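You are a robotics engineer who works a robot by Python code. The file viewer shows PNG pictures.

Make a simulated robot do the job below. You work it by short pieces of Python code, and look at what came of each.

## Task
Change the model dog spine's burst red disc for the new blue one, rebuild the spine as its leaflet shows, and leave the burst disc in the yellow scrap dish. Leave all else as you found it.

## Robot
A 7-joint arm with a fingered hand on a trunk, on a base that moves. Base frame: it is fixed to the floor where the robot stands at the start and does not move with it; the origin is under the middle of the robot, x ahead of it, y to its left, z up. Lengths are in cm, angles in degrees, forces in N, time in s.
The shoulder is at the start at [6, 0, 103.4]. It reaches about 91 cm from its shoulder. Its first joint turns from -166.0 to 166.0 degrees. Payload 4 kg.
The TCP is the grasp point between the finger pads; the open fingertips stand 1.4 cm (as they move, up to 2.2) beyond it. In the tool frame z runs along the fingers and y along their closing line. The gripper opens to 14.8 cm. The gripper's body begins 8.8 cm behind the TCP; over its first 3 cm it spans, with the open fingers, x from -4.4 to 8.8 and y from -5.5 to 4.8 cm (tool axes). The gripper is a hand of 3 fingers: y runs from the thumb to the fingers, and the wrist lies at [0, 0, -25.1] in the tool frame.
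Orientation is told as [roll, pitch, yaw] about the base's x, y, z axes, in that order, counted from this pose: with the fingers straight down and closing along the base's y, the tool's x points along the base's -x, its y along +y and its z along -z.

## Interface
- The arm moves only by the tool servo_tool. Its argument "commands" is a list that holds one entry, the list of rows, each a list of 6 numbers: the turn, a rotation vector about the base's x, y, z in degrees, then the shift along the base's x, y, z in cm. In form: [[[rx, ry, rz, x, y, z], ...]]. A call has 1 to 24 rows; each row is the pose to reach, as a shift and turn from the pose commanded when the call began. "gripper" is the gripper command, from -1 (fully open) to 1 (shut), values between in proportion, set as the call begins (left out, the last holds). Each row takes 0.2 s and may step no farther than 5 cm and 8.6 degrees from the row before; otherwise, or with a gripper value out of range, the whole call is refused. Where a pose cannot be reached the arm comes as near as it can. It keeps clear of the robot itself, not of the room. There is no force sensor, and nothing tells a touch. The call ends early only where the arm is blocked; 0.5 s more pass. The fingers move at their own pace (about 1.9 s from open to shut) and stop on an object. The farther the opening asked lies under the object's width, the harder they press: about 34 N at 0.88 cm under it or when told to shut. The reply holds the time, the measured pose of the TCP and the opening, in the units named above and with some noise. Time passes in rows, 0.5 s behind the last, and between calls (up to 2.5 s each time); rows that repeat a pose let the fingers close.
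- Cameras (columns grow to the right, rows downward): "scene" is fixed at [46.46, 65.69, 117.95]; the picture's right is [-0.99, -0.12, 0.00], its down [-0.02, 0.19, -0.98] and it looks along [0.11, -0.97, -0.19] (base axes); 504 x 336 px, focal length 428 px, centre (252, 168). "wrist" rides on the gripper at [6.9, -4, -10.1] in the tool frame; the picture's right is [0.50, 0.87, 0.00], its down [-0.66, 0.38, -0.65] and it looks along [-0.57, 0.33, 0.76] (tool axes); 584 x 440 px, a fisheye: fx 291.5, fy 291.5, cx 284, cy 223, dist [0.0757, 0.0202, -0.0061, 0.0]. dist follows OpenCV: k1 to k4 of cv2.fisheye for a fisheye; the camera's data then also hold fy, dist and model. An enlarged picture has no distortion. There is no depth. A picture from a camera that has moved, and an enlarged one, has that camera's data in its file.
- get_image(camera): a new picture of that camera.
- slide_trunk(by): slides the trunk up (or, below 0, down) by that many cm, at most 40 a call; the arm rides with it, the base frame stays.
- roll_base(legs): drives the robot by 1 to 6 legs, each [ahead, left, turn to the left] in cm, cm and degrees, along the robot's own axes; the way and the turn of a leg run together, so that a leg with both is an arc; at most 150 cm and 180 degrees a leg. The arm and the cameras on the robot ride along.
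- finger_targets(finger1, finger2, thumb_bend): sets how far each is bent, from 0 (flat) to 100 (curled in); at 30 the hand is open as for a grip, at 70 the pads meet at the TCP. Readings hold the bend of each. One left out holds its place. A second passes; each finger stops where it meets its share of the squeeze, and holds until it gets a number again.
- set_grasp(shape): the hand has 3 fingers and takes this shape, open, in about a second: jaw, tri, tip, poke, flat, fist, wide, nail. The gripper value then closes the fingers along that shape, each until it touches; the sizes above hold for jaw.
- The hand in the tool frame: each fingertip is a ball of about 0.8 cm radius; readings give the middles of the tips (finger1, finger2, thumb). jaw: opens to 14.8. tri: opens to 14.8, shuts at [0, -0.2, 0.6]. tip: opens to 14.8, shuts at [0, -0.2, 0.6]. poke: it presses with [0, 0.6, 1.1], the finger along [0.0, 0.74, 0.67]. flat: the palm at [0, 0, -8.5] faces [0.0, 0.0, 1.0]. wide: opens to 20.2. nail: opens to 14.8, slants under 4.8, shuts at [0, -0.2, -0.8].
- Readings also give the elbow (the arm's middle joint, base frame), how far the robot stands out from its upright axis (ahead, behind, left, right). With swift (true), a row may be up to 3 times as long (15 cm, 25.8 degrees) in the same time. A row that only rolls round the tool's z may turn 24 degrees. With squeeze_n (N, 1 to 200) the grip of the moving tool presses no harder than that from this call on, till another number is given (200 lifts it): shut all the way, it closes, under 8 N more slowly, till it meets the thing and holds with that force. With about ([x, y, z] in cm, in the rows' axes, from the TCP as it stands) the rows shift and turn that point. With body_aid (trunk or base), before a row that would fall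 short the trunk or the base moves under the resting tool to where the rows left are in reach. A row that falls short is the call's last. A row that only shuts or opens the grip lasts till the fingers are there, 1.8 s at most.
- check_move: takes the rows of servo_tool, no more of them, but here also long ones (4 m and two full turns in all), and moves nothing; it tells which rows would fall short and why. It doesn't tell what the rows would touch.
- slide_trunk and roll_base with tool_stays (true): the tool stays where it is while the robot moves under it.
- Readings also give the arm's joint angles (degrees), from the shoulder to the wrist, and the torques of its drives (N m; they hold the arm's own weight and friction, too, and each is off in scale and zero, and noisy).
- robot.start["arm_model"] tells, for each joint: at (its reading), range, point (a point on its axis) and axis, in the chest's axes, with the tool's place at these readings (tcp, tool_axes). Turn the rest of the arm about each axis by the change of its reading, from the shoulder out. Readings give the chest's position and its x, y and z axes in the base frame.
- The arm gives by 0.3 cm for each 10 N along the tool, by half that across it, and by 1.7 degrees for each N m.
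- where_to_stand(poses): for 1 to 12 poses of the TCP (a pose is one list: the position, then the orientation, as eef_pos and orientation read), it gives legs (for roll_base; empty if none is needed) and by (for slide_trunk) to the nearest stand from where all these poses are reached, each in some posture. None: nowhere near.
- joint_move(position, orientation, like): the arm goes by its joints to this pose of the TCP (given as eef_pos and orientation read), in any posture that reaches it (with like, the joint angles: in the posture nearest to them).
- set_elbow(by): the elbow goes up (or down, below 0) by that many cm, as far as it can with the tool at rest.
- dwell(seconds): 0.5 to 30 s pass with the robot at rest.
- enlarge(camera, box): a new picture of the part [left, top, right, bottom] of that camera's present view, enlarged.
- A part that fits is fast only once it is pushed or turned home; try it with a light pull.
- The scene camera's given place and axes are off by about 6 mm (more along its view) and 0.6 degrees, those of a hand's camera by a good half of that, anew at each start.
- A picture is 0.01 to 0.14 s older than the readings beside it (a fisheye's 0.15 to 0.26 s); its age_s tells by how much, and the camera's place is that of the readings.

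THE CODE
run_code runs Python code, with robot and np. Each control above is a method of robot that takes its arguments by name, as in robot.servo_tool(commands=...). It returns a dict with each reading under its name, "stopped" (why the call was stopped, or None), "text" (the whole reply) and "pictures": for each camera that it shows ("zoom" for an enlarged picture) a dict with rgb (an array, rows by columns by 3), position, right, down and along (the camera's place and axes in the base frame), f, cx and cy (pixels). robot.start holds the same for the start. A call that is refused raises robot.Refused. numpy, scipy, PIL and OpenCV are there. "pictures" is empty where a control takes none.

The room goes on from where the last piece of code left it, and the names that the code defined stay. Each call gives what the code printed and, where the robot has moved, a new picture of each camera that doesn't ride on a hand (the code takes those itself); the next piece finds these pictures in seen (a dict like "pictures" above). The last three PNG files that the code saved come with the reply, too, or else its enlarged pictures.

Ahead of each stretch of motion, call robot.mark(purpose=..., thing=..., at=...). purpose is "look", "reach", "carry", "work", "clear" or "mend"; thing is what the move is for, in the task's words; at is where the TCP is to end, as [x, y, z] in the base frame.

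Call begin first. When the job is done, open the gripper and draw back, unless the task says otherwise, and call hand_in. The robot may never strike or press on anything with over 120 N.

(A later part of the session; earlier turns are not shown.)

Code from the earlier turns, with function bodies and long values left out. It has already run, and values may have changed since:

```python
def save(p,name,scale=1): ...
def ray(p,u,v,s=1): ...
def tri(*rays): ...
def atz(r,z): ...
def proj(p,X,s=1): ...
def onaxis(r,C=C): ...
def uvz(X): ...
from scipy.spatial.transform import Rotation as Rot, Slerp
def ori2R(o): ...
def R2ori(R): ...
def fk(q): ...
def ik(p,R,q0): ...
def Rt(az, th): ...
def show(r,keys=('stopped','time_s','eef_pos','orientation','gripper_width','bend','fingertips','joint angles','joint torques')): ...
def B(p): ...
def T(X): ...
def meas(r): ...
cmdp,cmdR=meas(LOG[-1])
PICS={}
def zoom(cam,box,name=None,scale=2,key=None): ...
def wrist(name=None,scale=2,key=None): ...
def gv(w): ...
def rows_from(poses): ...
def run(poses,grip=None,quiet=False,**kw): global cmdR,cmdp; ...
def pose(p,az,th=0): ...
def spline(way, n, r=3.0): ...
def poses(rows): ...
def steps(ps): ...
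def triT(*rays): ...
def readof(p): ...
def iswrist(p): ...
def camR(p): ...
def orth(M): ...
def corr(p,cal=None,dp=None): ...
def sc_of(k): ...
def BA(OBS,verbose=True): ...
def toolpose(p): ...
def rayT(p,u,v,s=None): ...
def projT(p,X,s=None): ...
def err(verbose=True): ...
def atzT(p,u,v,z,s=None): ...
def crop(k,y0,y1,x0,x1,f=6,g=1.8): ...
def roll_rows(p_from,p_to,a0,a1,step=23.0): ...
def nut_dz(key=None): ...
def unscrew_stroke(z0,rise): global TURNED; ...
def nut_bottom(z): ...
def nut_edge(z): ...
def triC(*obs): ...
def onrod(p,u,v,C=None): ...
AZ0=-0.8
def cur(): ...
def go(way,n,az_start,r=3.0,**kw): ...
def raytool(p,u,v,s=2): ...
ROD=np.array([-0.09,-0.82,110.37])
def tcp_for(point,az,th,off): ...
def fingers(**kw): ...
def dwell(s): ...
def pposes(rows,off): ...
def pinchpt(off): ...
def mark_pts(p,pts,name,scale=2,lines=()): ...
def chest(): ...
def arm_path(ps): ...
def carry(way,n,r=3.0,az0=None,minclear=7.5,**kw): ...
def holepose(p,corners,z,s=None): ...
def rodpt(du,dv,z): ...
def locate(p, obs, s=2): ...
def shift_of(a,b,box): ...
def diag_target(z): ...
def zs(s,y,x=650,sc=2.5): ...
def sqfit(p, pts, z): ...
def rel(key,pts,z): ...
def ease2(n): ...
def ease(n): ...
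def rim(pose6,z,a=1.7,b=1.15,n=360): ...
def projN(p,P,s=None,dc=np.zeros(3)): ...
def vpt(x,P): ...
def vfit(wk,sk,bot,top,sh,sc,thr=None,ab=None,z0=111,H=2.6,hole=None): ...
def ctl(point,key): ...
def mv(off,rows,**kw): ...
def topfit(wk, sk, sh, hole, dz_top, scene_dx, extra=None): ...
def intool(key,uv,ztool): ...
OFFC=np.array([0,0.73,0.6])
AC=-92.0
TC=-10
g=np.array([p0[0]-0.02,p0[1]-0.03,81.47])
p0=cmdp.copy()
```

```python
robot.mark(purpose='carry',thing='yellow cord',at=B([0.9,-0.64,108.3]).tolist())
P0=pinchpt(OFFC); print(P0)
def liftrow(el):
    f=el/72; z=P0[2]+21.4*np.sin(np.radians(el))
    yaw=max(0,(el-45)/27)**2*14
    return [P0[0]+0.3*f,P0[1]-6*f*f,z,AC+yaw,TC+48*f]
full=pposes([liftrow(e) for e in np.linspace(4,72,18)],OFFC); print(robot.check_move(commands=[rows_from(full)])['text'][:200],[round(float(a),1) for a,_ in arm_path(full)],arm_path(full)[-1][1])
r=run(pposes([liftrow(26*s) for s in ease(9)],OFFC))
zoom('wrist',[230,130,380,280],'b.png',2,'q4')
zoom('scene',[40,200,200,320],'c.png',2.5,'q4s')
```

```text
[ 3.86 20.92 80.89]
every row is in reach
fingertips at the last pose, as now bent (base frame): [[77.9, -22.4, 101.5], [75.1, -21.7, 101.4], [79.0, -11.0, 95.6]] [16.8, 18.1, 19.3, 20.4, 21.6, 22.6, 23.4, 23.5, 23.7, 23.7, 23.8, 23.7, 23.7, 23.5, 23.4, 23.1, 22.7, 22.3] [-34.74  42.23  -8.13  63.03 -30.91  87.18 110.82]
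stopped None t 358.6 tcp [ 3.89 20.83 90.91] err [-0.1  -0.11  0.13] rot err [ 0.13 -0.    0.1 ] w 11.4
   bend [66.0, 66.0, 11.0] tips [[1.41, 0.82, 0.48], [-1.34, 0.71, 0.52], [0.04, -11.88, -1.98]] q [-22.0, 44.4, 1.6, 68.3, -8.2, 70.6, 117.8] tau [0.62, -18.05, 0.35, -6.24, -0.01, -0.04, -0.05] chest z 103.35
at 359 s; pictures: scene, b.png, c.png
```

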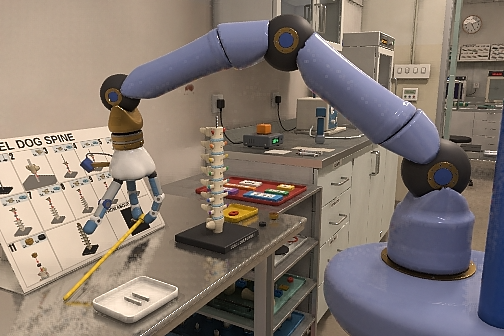

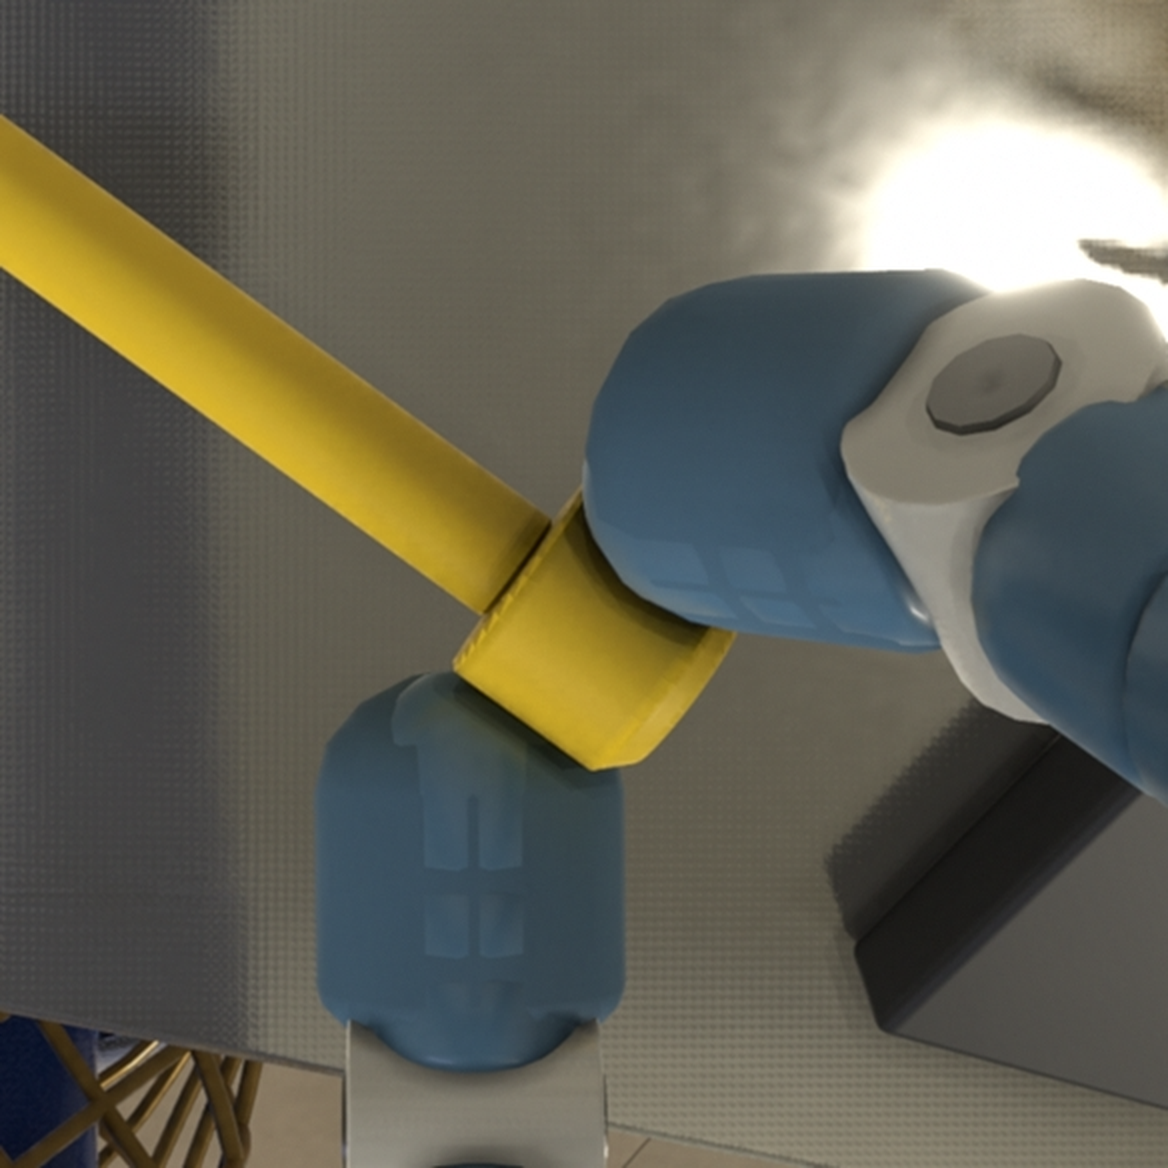

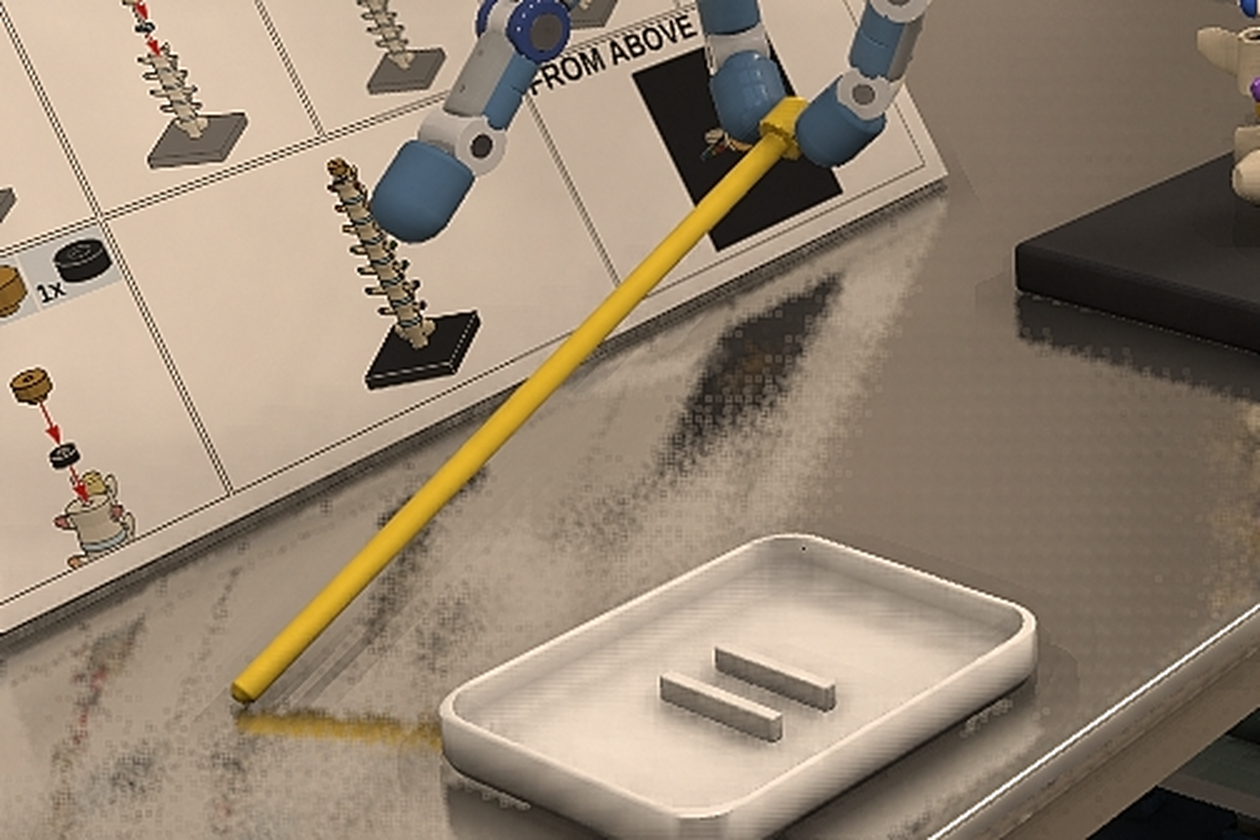

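```python
CAN=rodpt(1.92,0,107.75); print(CAN)
way=[liftrow(e) for e in (26,35,45,55,64,72)]+[[4.0,12.5,105,-62,48],[3.8,11,112,-40,55]]
ps=pposes(spline(way,18,r=1.5),OFFC); print(steps(ps),robot.check_move(commands=[rows_from(ps)])['text'][:80],min(float(a) for a,_ in arm_path(ps)))
assert steps(ps)[1]<8.6
r=run(ps)
zoom('wrist',[230,130,380,280],'b.png',2,'q5')
wrist('a.png',2,'q5w')
zoom('scene',[60,80,300,240],'c.png',2.5,'q5s')
```

```text
[  1.76  -0.85 107.75]
(np.float64(1.96), np.float64(6.42)) every row is in reach
fingertips at the last pose, as now bent (base frame): [[7 18.492173190071206
stopped None t 362.5 tcp [  2.98  11.54 111.75] err [-0.12 -0.05  0.  ] rot err [0.14 0.01 0.2 ] w 11.39
   bend [66.0, 66.0, 13.0] tips [[1.4, 0.68, 0.54], [-1.34, 0.71, 0.52], [0.04, -11.88, -1.98]] q [-40.8, 13.9, -10.1, 98.7, -58.5, 61.2, 98.3] tau [0.84, -11.8, -0.09, -6.58, -0.67, 0.05, -0.04] chest z 103.35
at 362 s; pictures: scene, b.png, a.png, c.png
```

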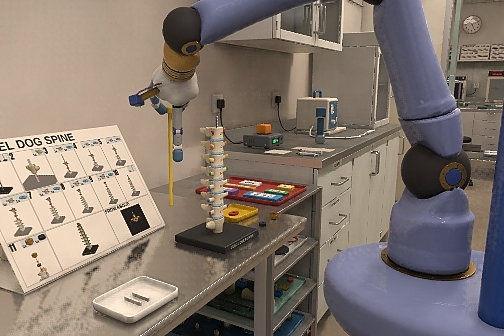

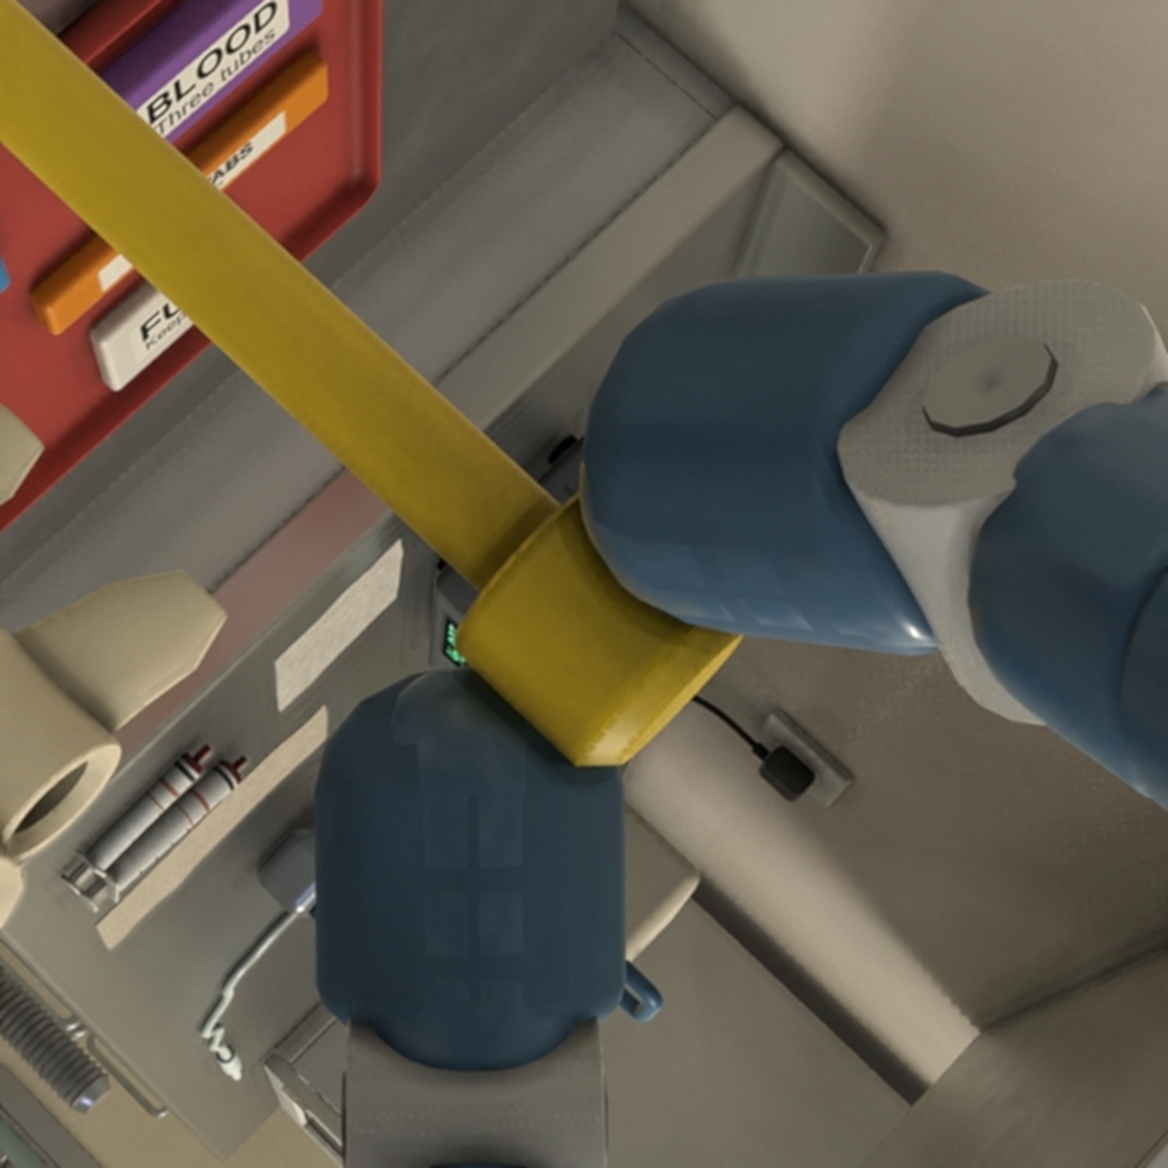

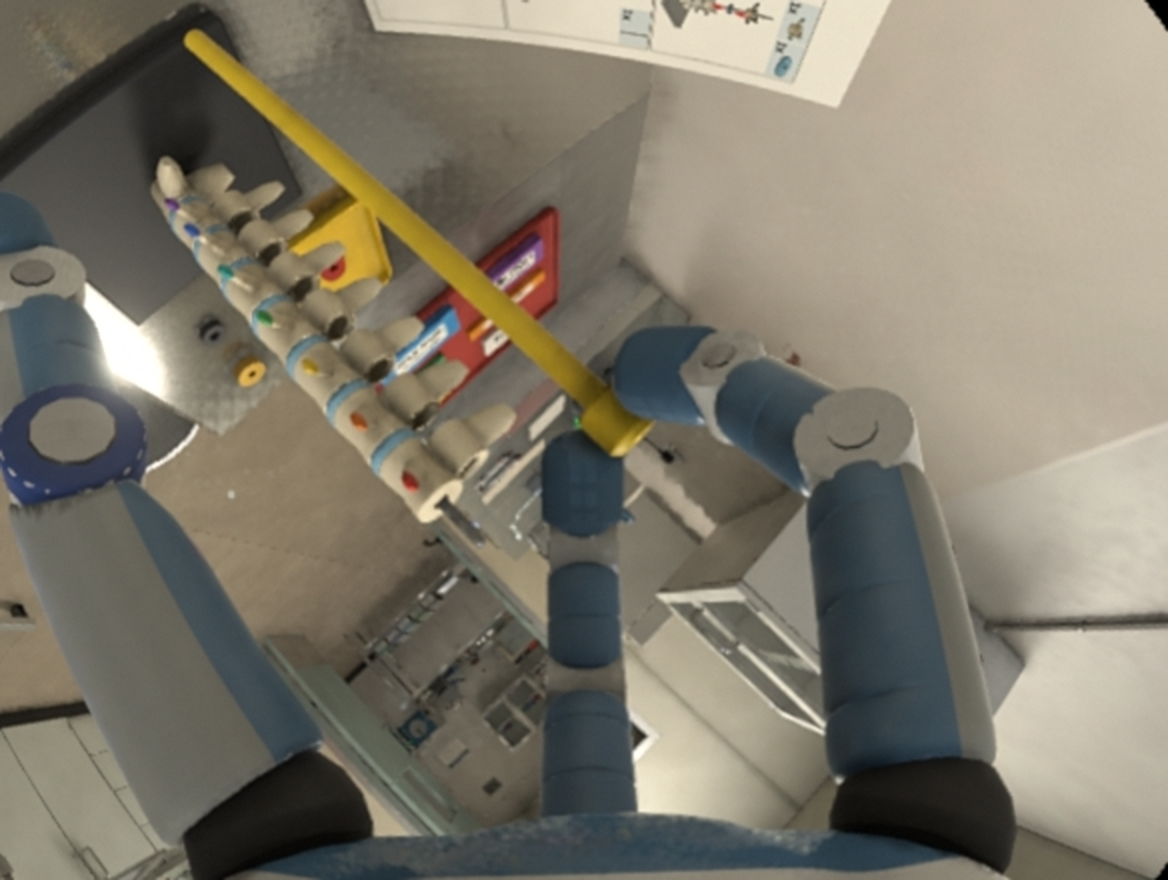

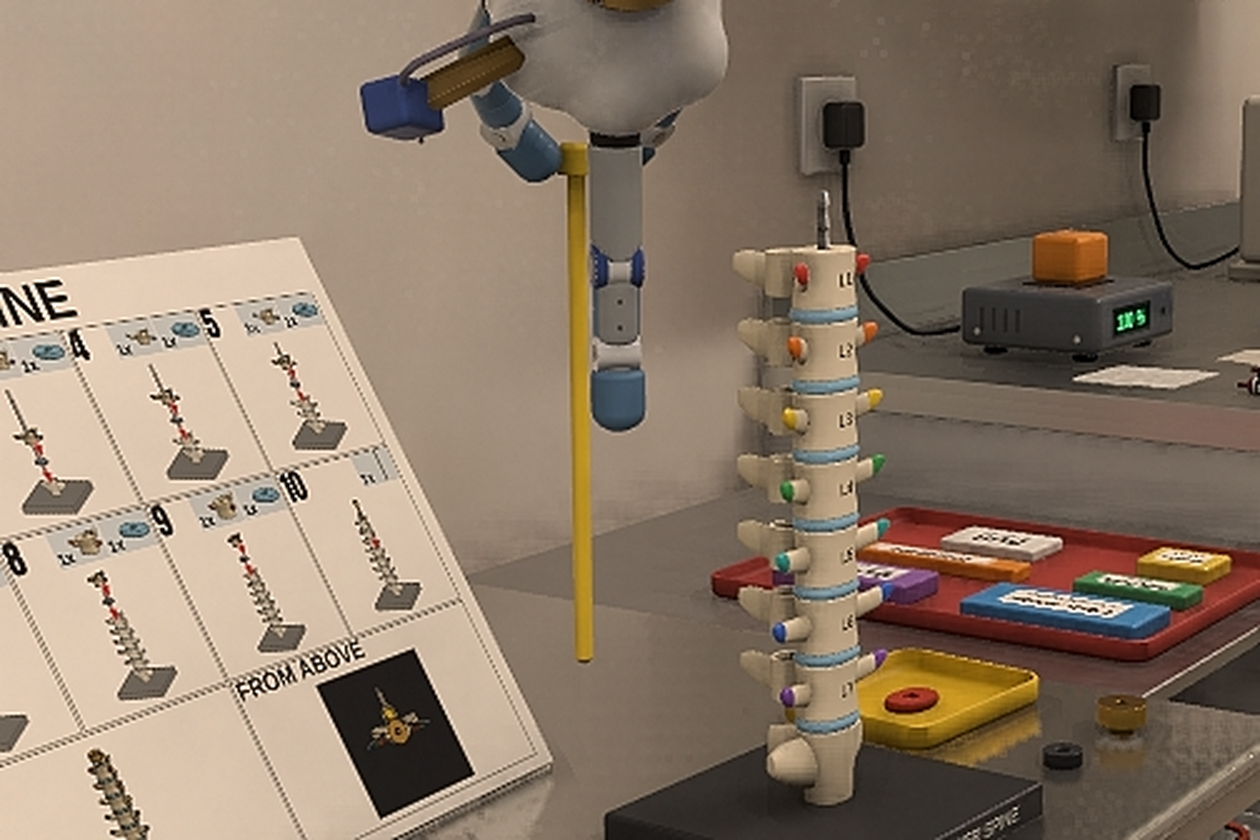

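```python
zoom('wrist',[66,0,126,60],'a.png',2,'q5t')
tp,tR=toolpose(PICS['q5w']); hd=tp+tR@np.array([0.03,0.72,0.56]); print('head',hd,projT(PICS['q5'],hd),projT(PICS['q5s'],hd))
tipx=triC(('q5w',192,39),('q5s',585,658)); print(tipx, np.linalg.norm(tipx[0]-hd), (tipx[0]-hd)/np.linalg.norm(tipx[0]-hd), tR.T@(tipx[0]-hd)/np.linalg.norm(tipx[0]-hd))
```

```text
head [  3.65  11.   112.06] [586.4  641.59] [580.5  163.73]
(array([ 3.59, 11.66, 91.14]), array([0.04, 0.04])) 20.92844294438246 [-0.    0.03 -1.  ] [ 0.02 -0.83  0.56]
at 362 s; pictures: a.png
```

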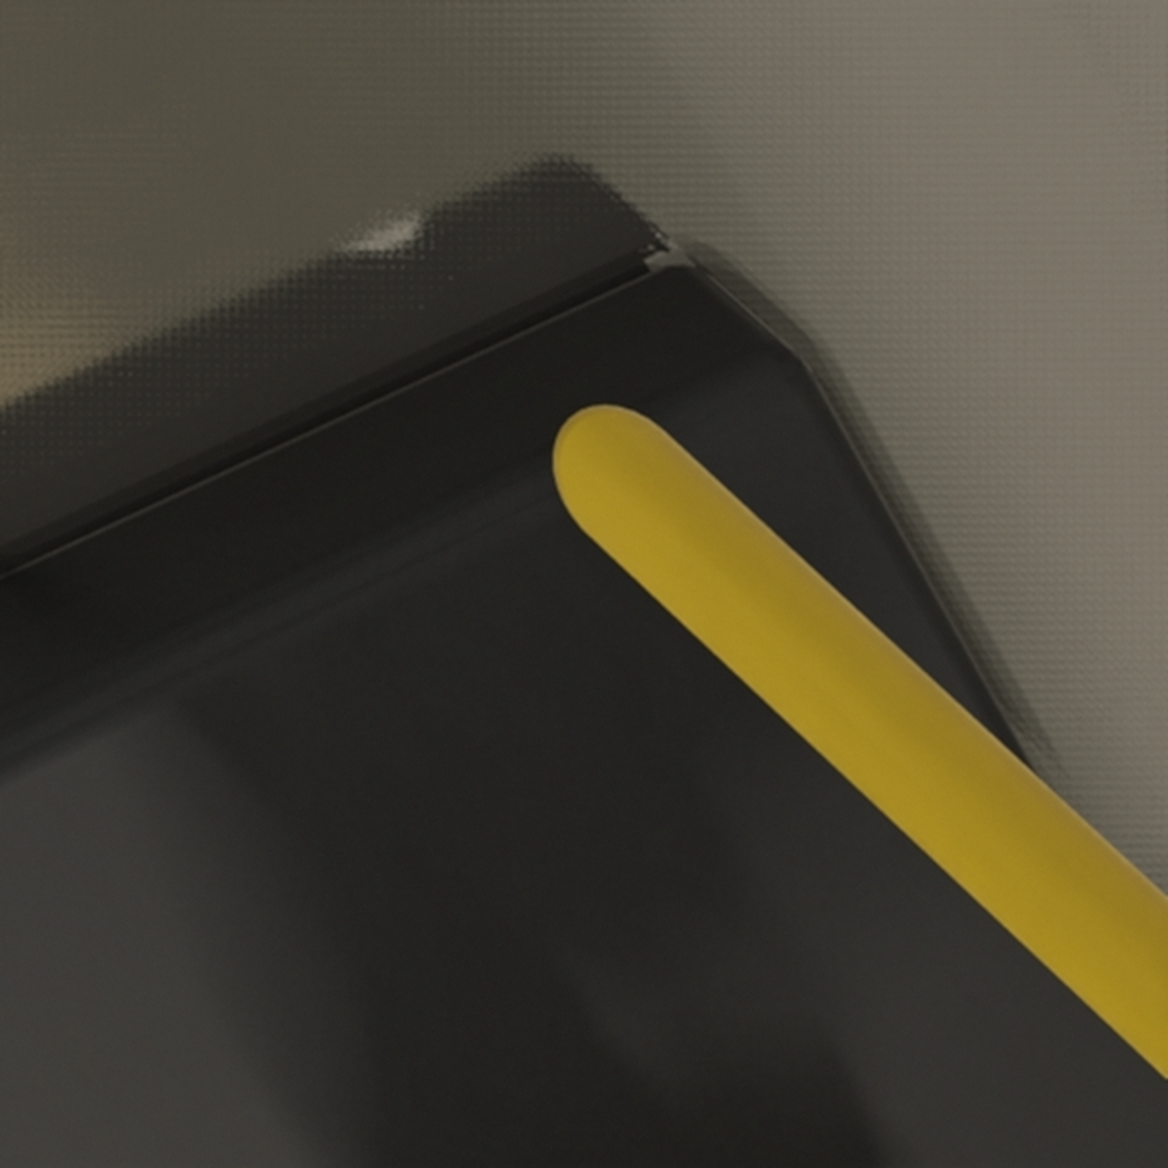

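```python
o,d=raytool(PICS['q5'],605,630); Ht=o+d*(0.03-o[0])/d[0]; print('head in tool',Ht)
o,d=raytool(PICS['q5t'],608,462)
def onsphere(o,d,c,L):
    b=(o-c)@d; t=-b+np.sqrt(b*b-((o-c)@(o-c)-L*L)); return o+t*d
for L in (20.9,21.2,21.5):
    Tt=onsphere(o,d,Ht,L); dt=(Tt-Ht)/L; print(L,Tt,dt,np.degrees(np.arcsin(dt[0])),np.degrees(np.arctan2(-dt[1],dt[2])),projT(PICS['q5s'],tp+tR@Tt))
print(projT(PICS['q5s'],tp+tR@Ht))
Tt=onsphere(o,d,Ht,21.2); dt=(Tt-Ht)/21.2
def plumbR(dt,az=AZ0):
    R0=Rt(az,np.degrees(np.arctan2(-dt[1],dt[2]))); w=R0@dt; ax=np.cross(w,[0,0,-1.]); return Rot.from_rotvec(ax).as_matrix()@R0
RC=plumbR(dt)
ERRC=np.array([-0.05,-0.2,0.2])
def cordpose(tipz,R=None,d=(0,0)):
    R=RC if R is None else R; return (np.array([CAN[0]+d[0],CAN[1]+d[1],tipz])-R@Tt-ERRC,R)
top=cordpose(111.5); print(top[0])
ps=poses(spline([[*cmdp,-40,55],[2.5,9,128,-12,56],[top[0][0]+0.5,top[0][1]+3,top[0][2]+0.5,AZ0,56],[*top[0],AZ0,56]],16,r=[6,2]))
allp=ps[:-1]+[top]+[cordpose(z) for z in np.linspace(108,87.5,7)]
print(robot.check_move(commands=[rows_from(allp)])['text'][:300]); print([(round(float(a),1),q.round(0)) for a,q in arm_path(allp)[14:]])
```

```text
head in tool [0.03 0.87 0.77]
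20.9 [  0.52 -16.65  12.15] [ 0.02 -0.84  0.54] 1.3330591189098833 57.00750976897253 [585.02 656.98]
21.2 [  0.43 -16.82  12.45] [ 0.02 -0.83  0.55] 1.0802691756665828 56.57394707298995 [586.75 662.79]
21.5 [  0.34 -16.98  12.75] [ 0.01 -0.83  0.56] 0.8357597552610406 56.154756296501006 [588.46 668.55]
[579.57 163.22]
[  0.68  -0.67 132.2 ]
every row is in reach
fingertips at the last pose, as now bent (base frame): [[68.1, -33.8, 108.6], [66.9, -36.4, 108.7], [59.3, -31.4, 99.6]]
[(27.6, array([-41., -13., -35.,  90., -14.,  45.,   8.])), (27.6, array([-40., -14., -34.,  91., -16.,  44.,   9.])), (24.2, array([-39., -15., -33.,  99., -18.,  38.,  11.])), (20.9, array([-37., -16., -32., 105., -20.,  32.,  13.])), (17.7, array([-36., -15., -32., 111., -22.,  26.,  15.])), (14.6, array([-34., -15., -31., 117., -24.,  20.,  17.])), (11.7, array([-31., -13., -30., 122., -25.,  13.,  20.])), (9.1, array([-26., -10., -27., 126., -27.,   7.,  22.])), (7.2, array([-14.,  -7., -17., 131., -25.,  -1.,  21.]))]
at 362 s; pictures: scene
```

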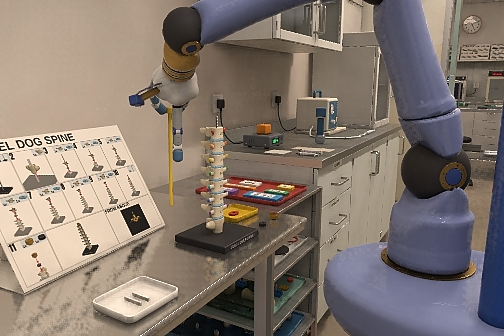

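```python
from scipy.spatial.transform import Slerp
top=cordpose(108.8); R0=cmdR.copy()
rows=spline([[*cmdp,0,0],[2.5,9.5,126,60,0],[top[0][0]+0.7,top[0][1]+4,133.3,95,0],[top[0][0],top[0][1],133.0,100,0],[*top[0],100,0]],22,r=[5,3,2])
sl=Slerp([0,100],Rot.from_matrix([R0,RC]))
ps=[(x[:3],sl(np.clip(x[3],0,100)).as_matrix()) for x in rows]
print(steps(ps)); print(np.array([p+R@Tt for p,R in ps]).round(1)[8:])
assert steps(ps)[1]<8.6 and all((p+R@Tt)[2]>111 or np.linalg.norm((p+R@Tt)[:2]-ROD[:2])>6.5 or np.linalg.norm((p+R@Tt)[:2]-CAN[:2])<0.6 for p,R in ps)
r=run(ps)
err()
zoom('wrist',[62,0,132,70],'a.png',2,'q6t')
zoom('wrist',[230,130,380,280],'b.png',2,'q6')
zoom('scene',[190,100,235,130],'c.png',2.5,'q6s')
```

```text
(np.float64(2.07), np.float64(2.56))
[[  3.5   9.9 102.3]
 [  3.5   9.5 103.8]
 [  3.4   8.9 105.3]
 [  3.2   8.1 106.7]
 [  3.1   7.  108. ]
 [  2.9   5.9 109.3]
 [  2.7   4.9 110.6]
 [  2.5   3.6 111.8]
 [  2.2   1.6 112.3]
 [  1.9  -0.3 111.6]
 [  1.8  -0.6 110. ]
 [  1.8  -0.6 109. ]
 [  1.8  -0.6 108.6]
 [  1.8  -0.6 108.6]]
Traceback (most recent call last):
  File "code160", line 7, in <module>
    assert steps(ps)[1]<8.6 and all((p+R@Tt)[2]>111 or np.linalg.norm((p+R@Tt)[:2]-ROD[:2])>6.5 or np.linalg.norm((p+R@Tt)[:2]-CAN[:2])<0.6 for p,R in ps)
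           ^^^^^^^^^^^^^^^^^^^^^^^^^^^^^^^^^^^^^^^^^^^^^^^^^^^^^^^^^^^^^^^^^^^^^^^^^^^^^^^^^^^^^^^^^^^^^^^^^^^^^^^^^^^^^^^^^^^^^^^^^^^^^^^^^^^^^^^^^^^^^^^
AssertionError
at 362 s; pictures: none, as the robot has not moved
```

```python
r=run(ps)
err()
zoom('wrist',[62,0,132,70],'a.png',2,'q6t')
zoom('wrist',[230,130,380,280],'b.png',2,'q6')
zoom('scene',[190,100,235,130],'c.png',2.5,'q6s')
```

```text
stopped None t 367.0 tcp [  0.56  -0.68 129.61] err [-0.13 -0.01  0.11] rot err [  63.97  -31.57 -115.6 ] w 11.39
   bend [66.0, 66.0, 13.0] tips [[1.4, 0.68, 0.54], [-1.34, 0.71, 0.52], [0.04, -11.88, -1.98]] q [-34.3, -13.7, -29.5, 96.7, -14.7, 39.2, 8.2] tau [0.53, -4.19, 1.34, -7.61, -0.06, -0.83, 0.03] chest z 103.35
true tcp [  0.71  -0.95 129.75] minus cmd [ 0.03 -0.29  0.26] rot [-0.13  0.15  0.07]
at 367 s; pictures: scene, a.png, b.png, c.png
```

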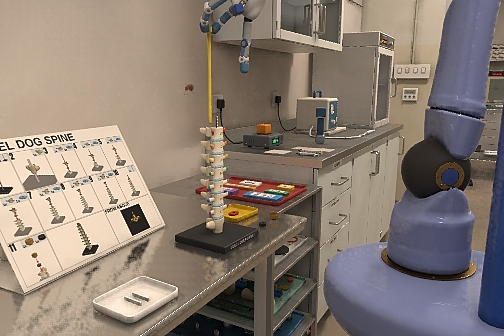

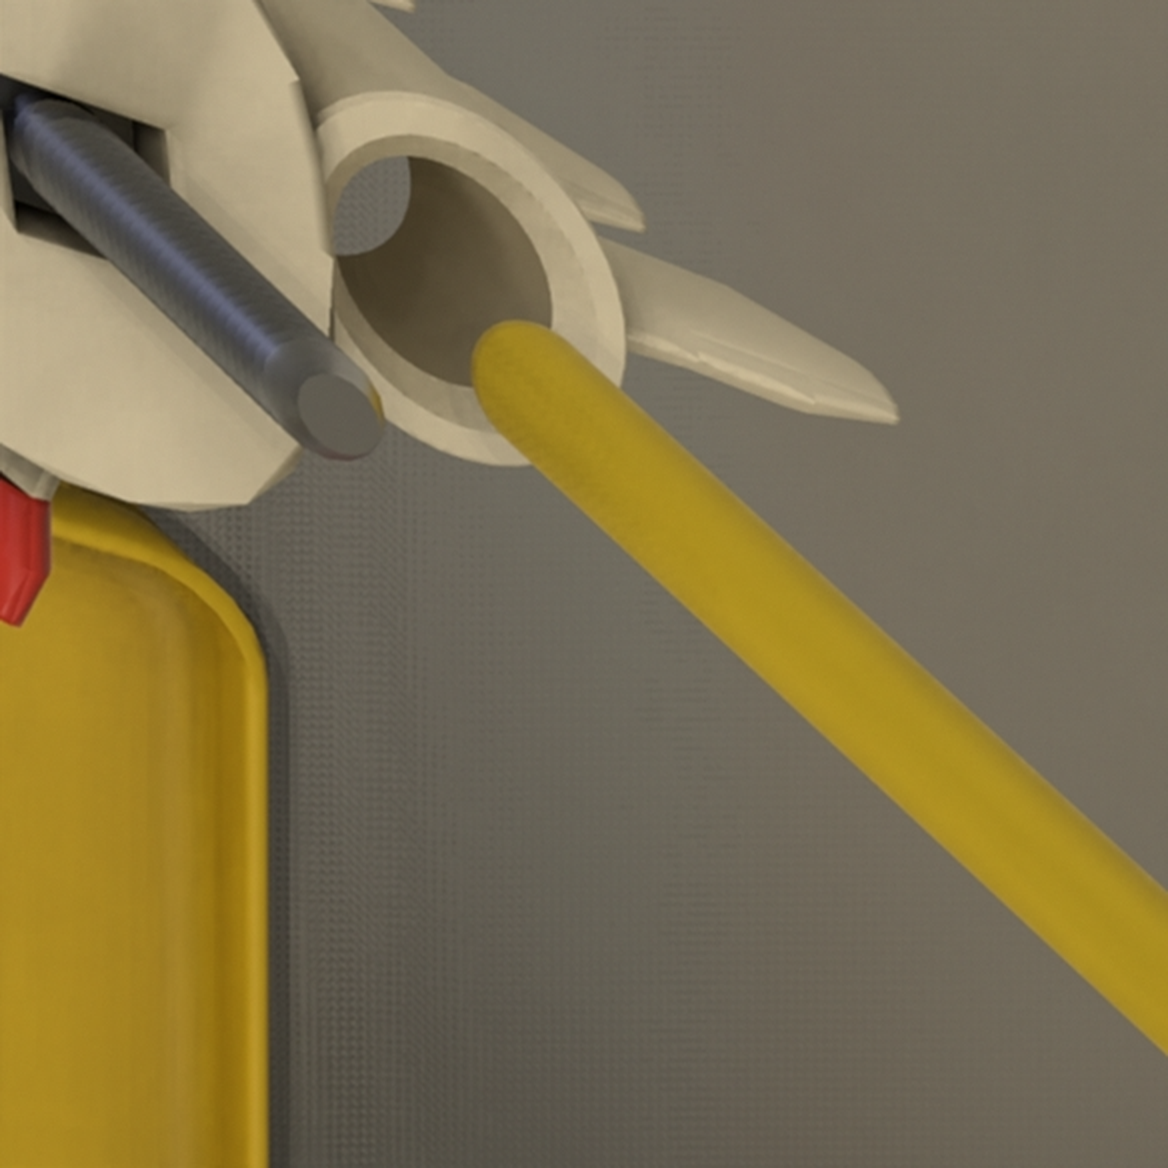

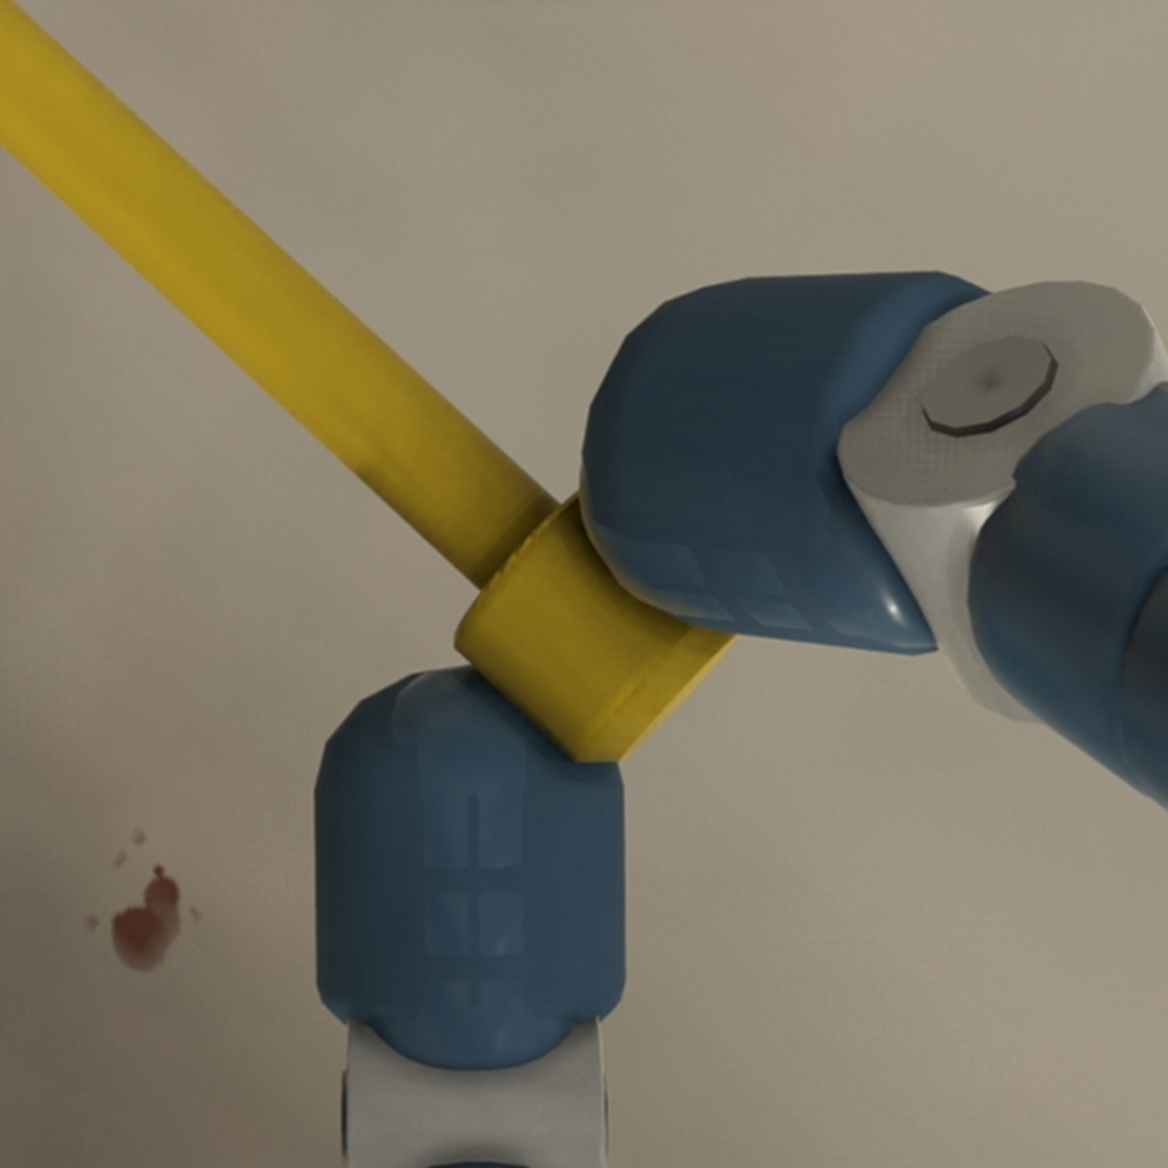

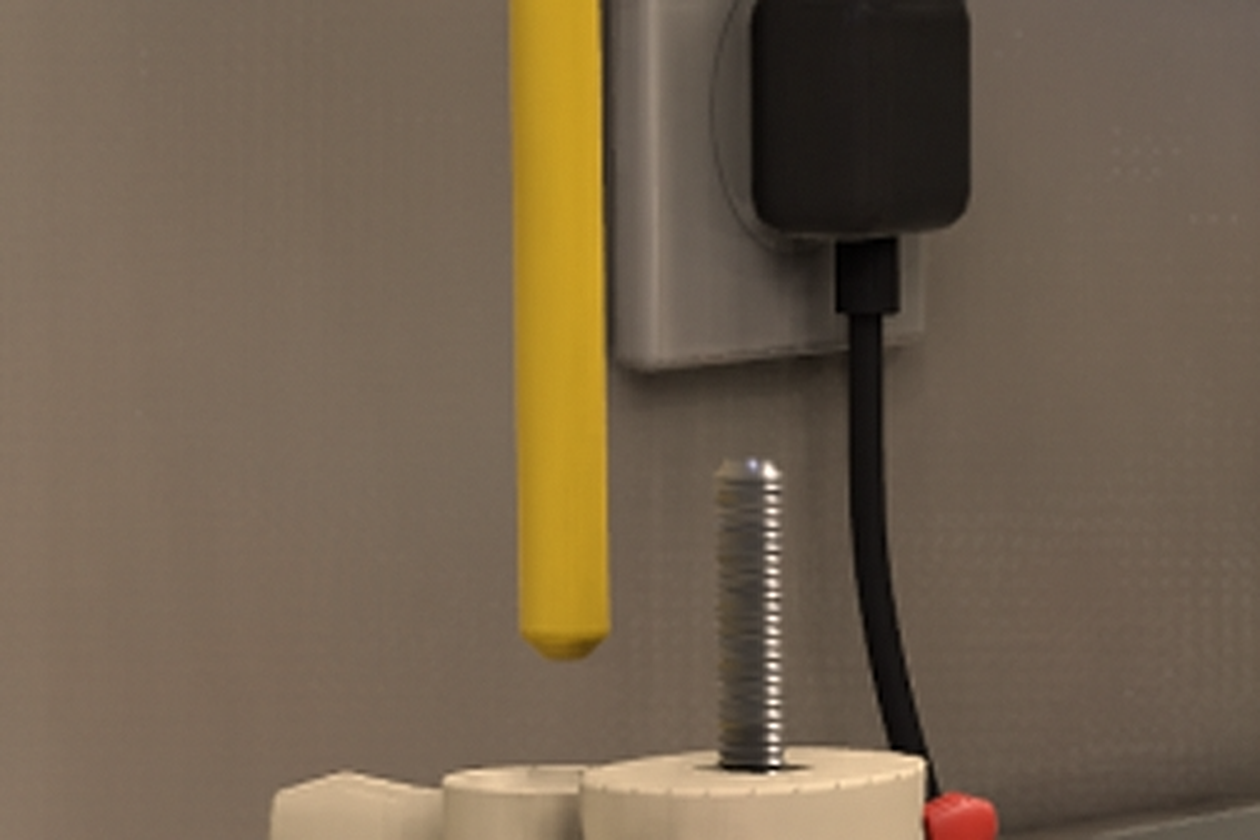

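```python
p=PICS['q6t']
tipP=atzT(p,526,378,108.94); ring=atzT(p,462,278,107.75); ring2=atzT(p,444,271,107.55); rt_=atzT(p,337,415,110.37)
print('tip',tipP,'ring',ring,ring2,'rod tip',rt_)
tp,tR=toolpose(p); print('head',tp+tR@Ht,'model tip',tp+tR@Tt)
```

```text
tip [  1.34  -0.82 108.94] ring [  1.58  -0.74 107.75] [  1.58  -0.8  107.55] rod tip [ -0.33  -0.88 110.37]
head [  1.84  -0.93 130.06] model tip [  1.79  -0.98 108.86]
at 367 s; pictures: none, as the robot has not moved
```

```python
H0=pinchpt(Ht); R1=Rot.from_rotvec(np.radians([0,-0.45,0])).as_matrix()@cmdR; print((R1-cmdR)@(Tt-Ht))
sl=Slerp([0,1],Rot.from_matrix([cmdR,R1]))
def hp(dz,f=1,d=(0,0.08)):
    R=sl(f).as_matrix(); return (H0+[d[0]*f,d[1]*f,dz]-R@Ht,R)
r=run([hp(-0.1,0.5),hp(-0.35),hp(-0.7),hp(-1.1),hp(-1.6),hp(-2.3),hp(-3.1),hp(-4.0),hp(-4.8),hp(-5.3),hp(-5.5)],quiet=True)
err()
zoom('wrist',[230,130,380,280],'b.png',2,'q7')
zoom('scene',[175,110,250,160],'c.png',2.5,'q7s')
```

```text
[0.17 0.   0.  ]
true tcp [  0.72  -0.64 124.31] minus cmd [ 0.04 -0.06  0.32] rot [0.13 0.07 0.05]
at 370 s; pictures: scene, b.png, c.png
```

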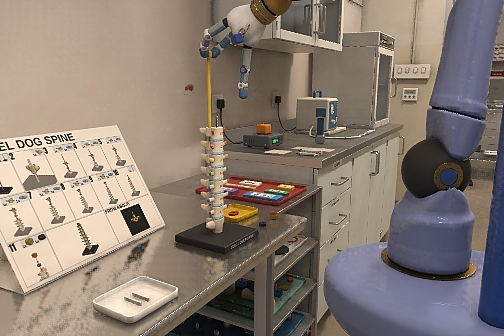

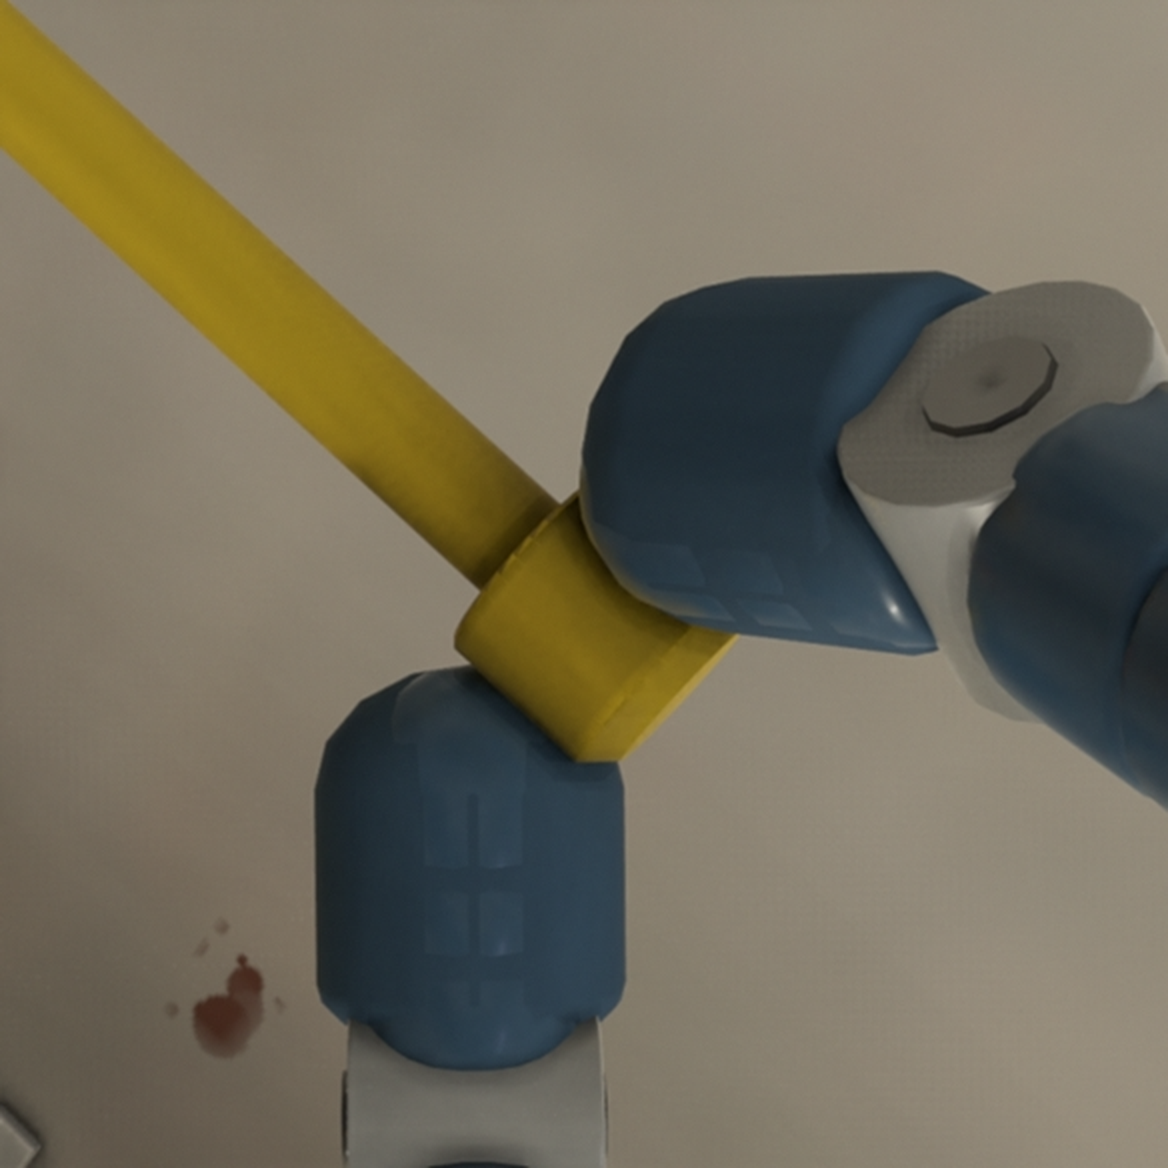

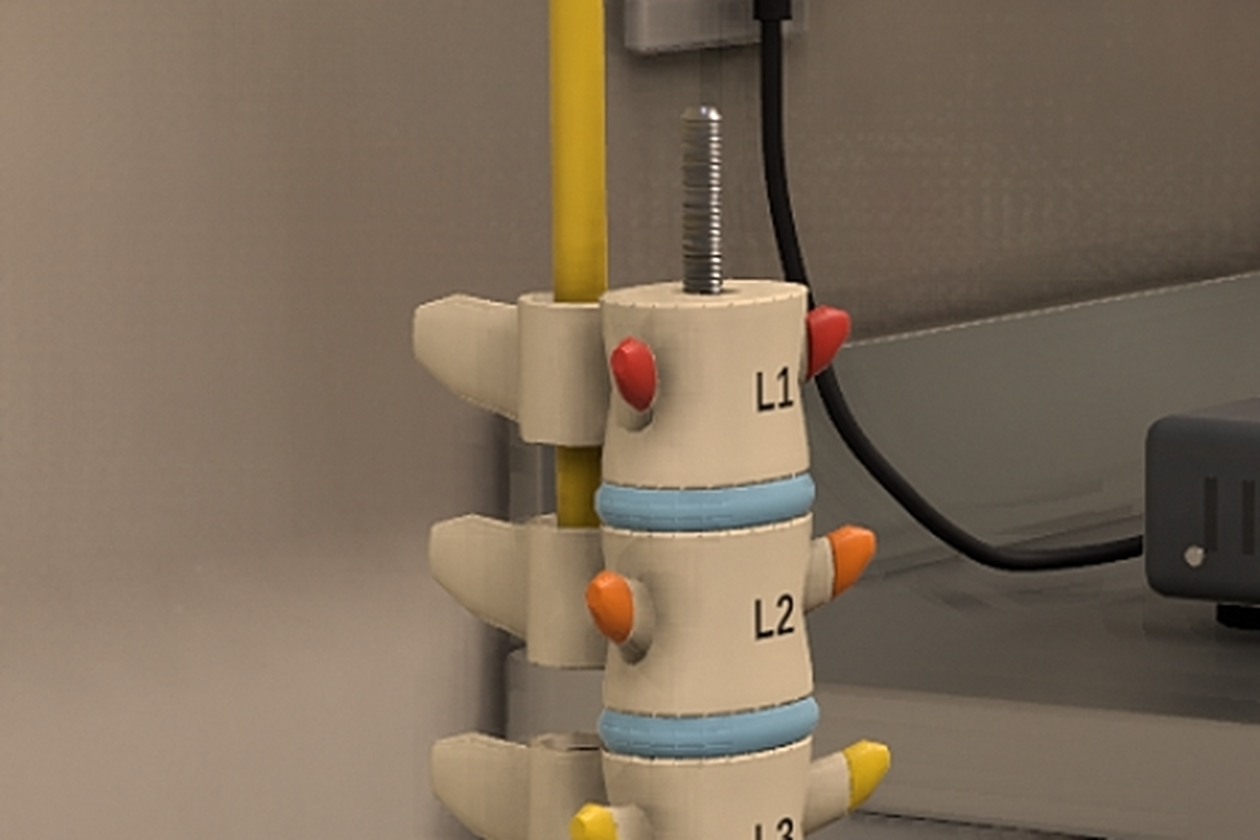

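```python
p0=cmdp.copy(); Rk=cmdR.copy()
r=run([(p0+[-0.08*min(1,5*s),-0.1*min(1,5*s),-15.3*s],Rk) for s in ease(22)],quiet=True)
err(); print(r['joint angles'],r['joint torques'],r['fingertips'])
zoom('wrist',[230,130,380,280],'b.png',2,'q8')
zoom('scene',[185,105,245,145],'c.png',2.5,'q8s')
zoom('scene',[150,110,285,245],'a.png',2.5,'q8f')
```

```text
true tcp [  0.62  -0.89 108.92] minus cmd [ 0.01 -0.2   0.23] rot [ 0.19  0.21 -0.07]
[-16.0, -7.3, -18.8, 130.2, -23.1, -0.2, 19.2] [0.09, -5.98, 0.3, -6.87, 0.06, -0.9, -0.02] [[1.4, 0.68, 0.54], [-1.34, 0.71, 0.52], [0.04, -11.88, -1.98]]
at 374 s; pictures: scene, b.png, c.png, a.png
```

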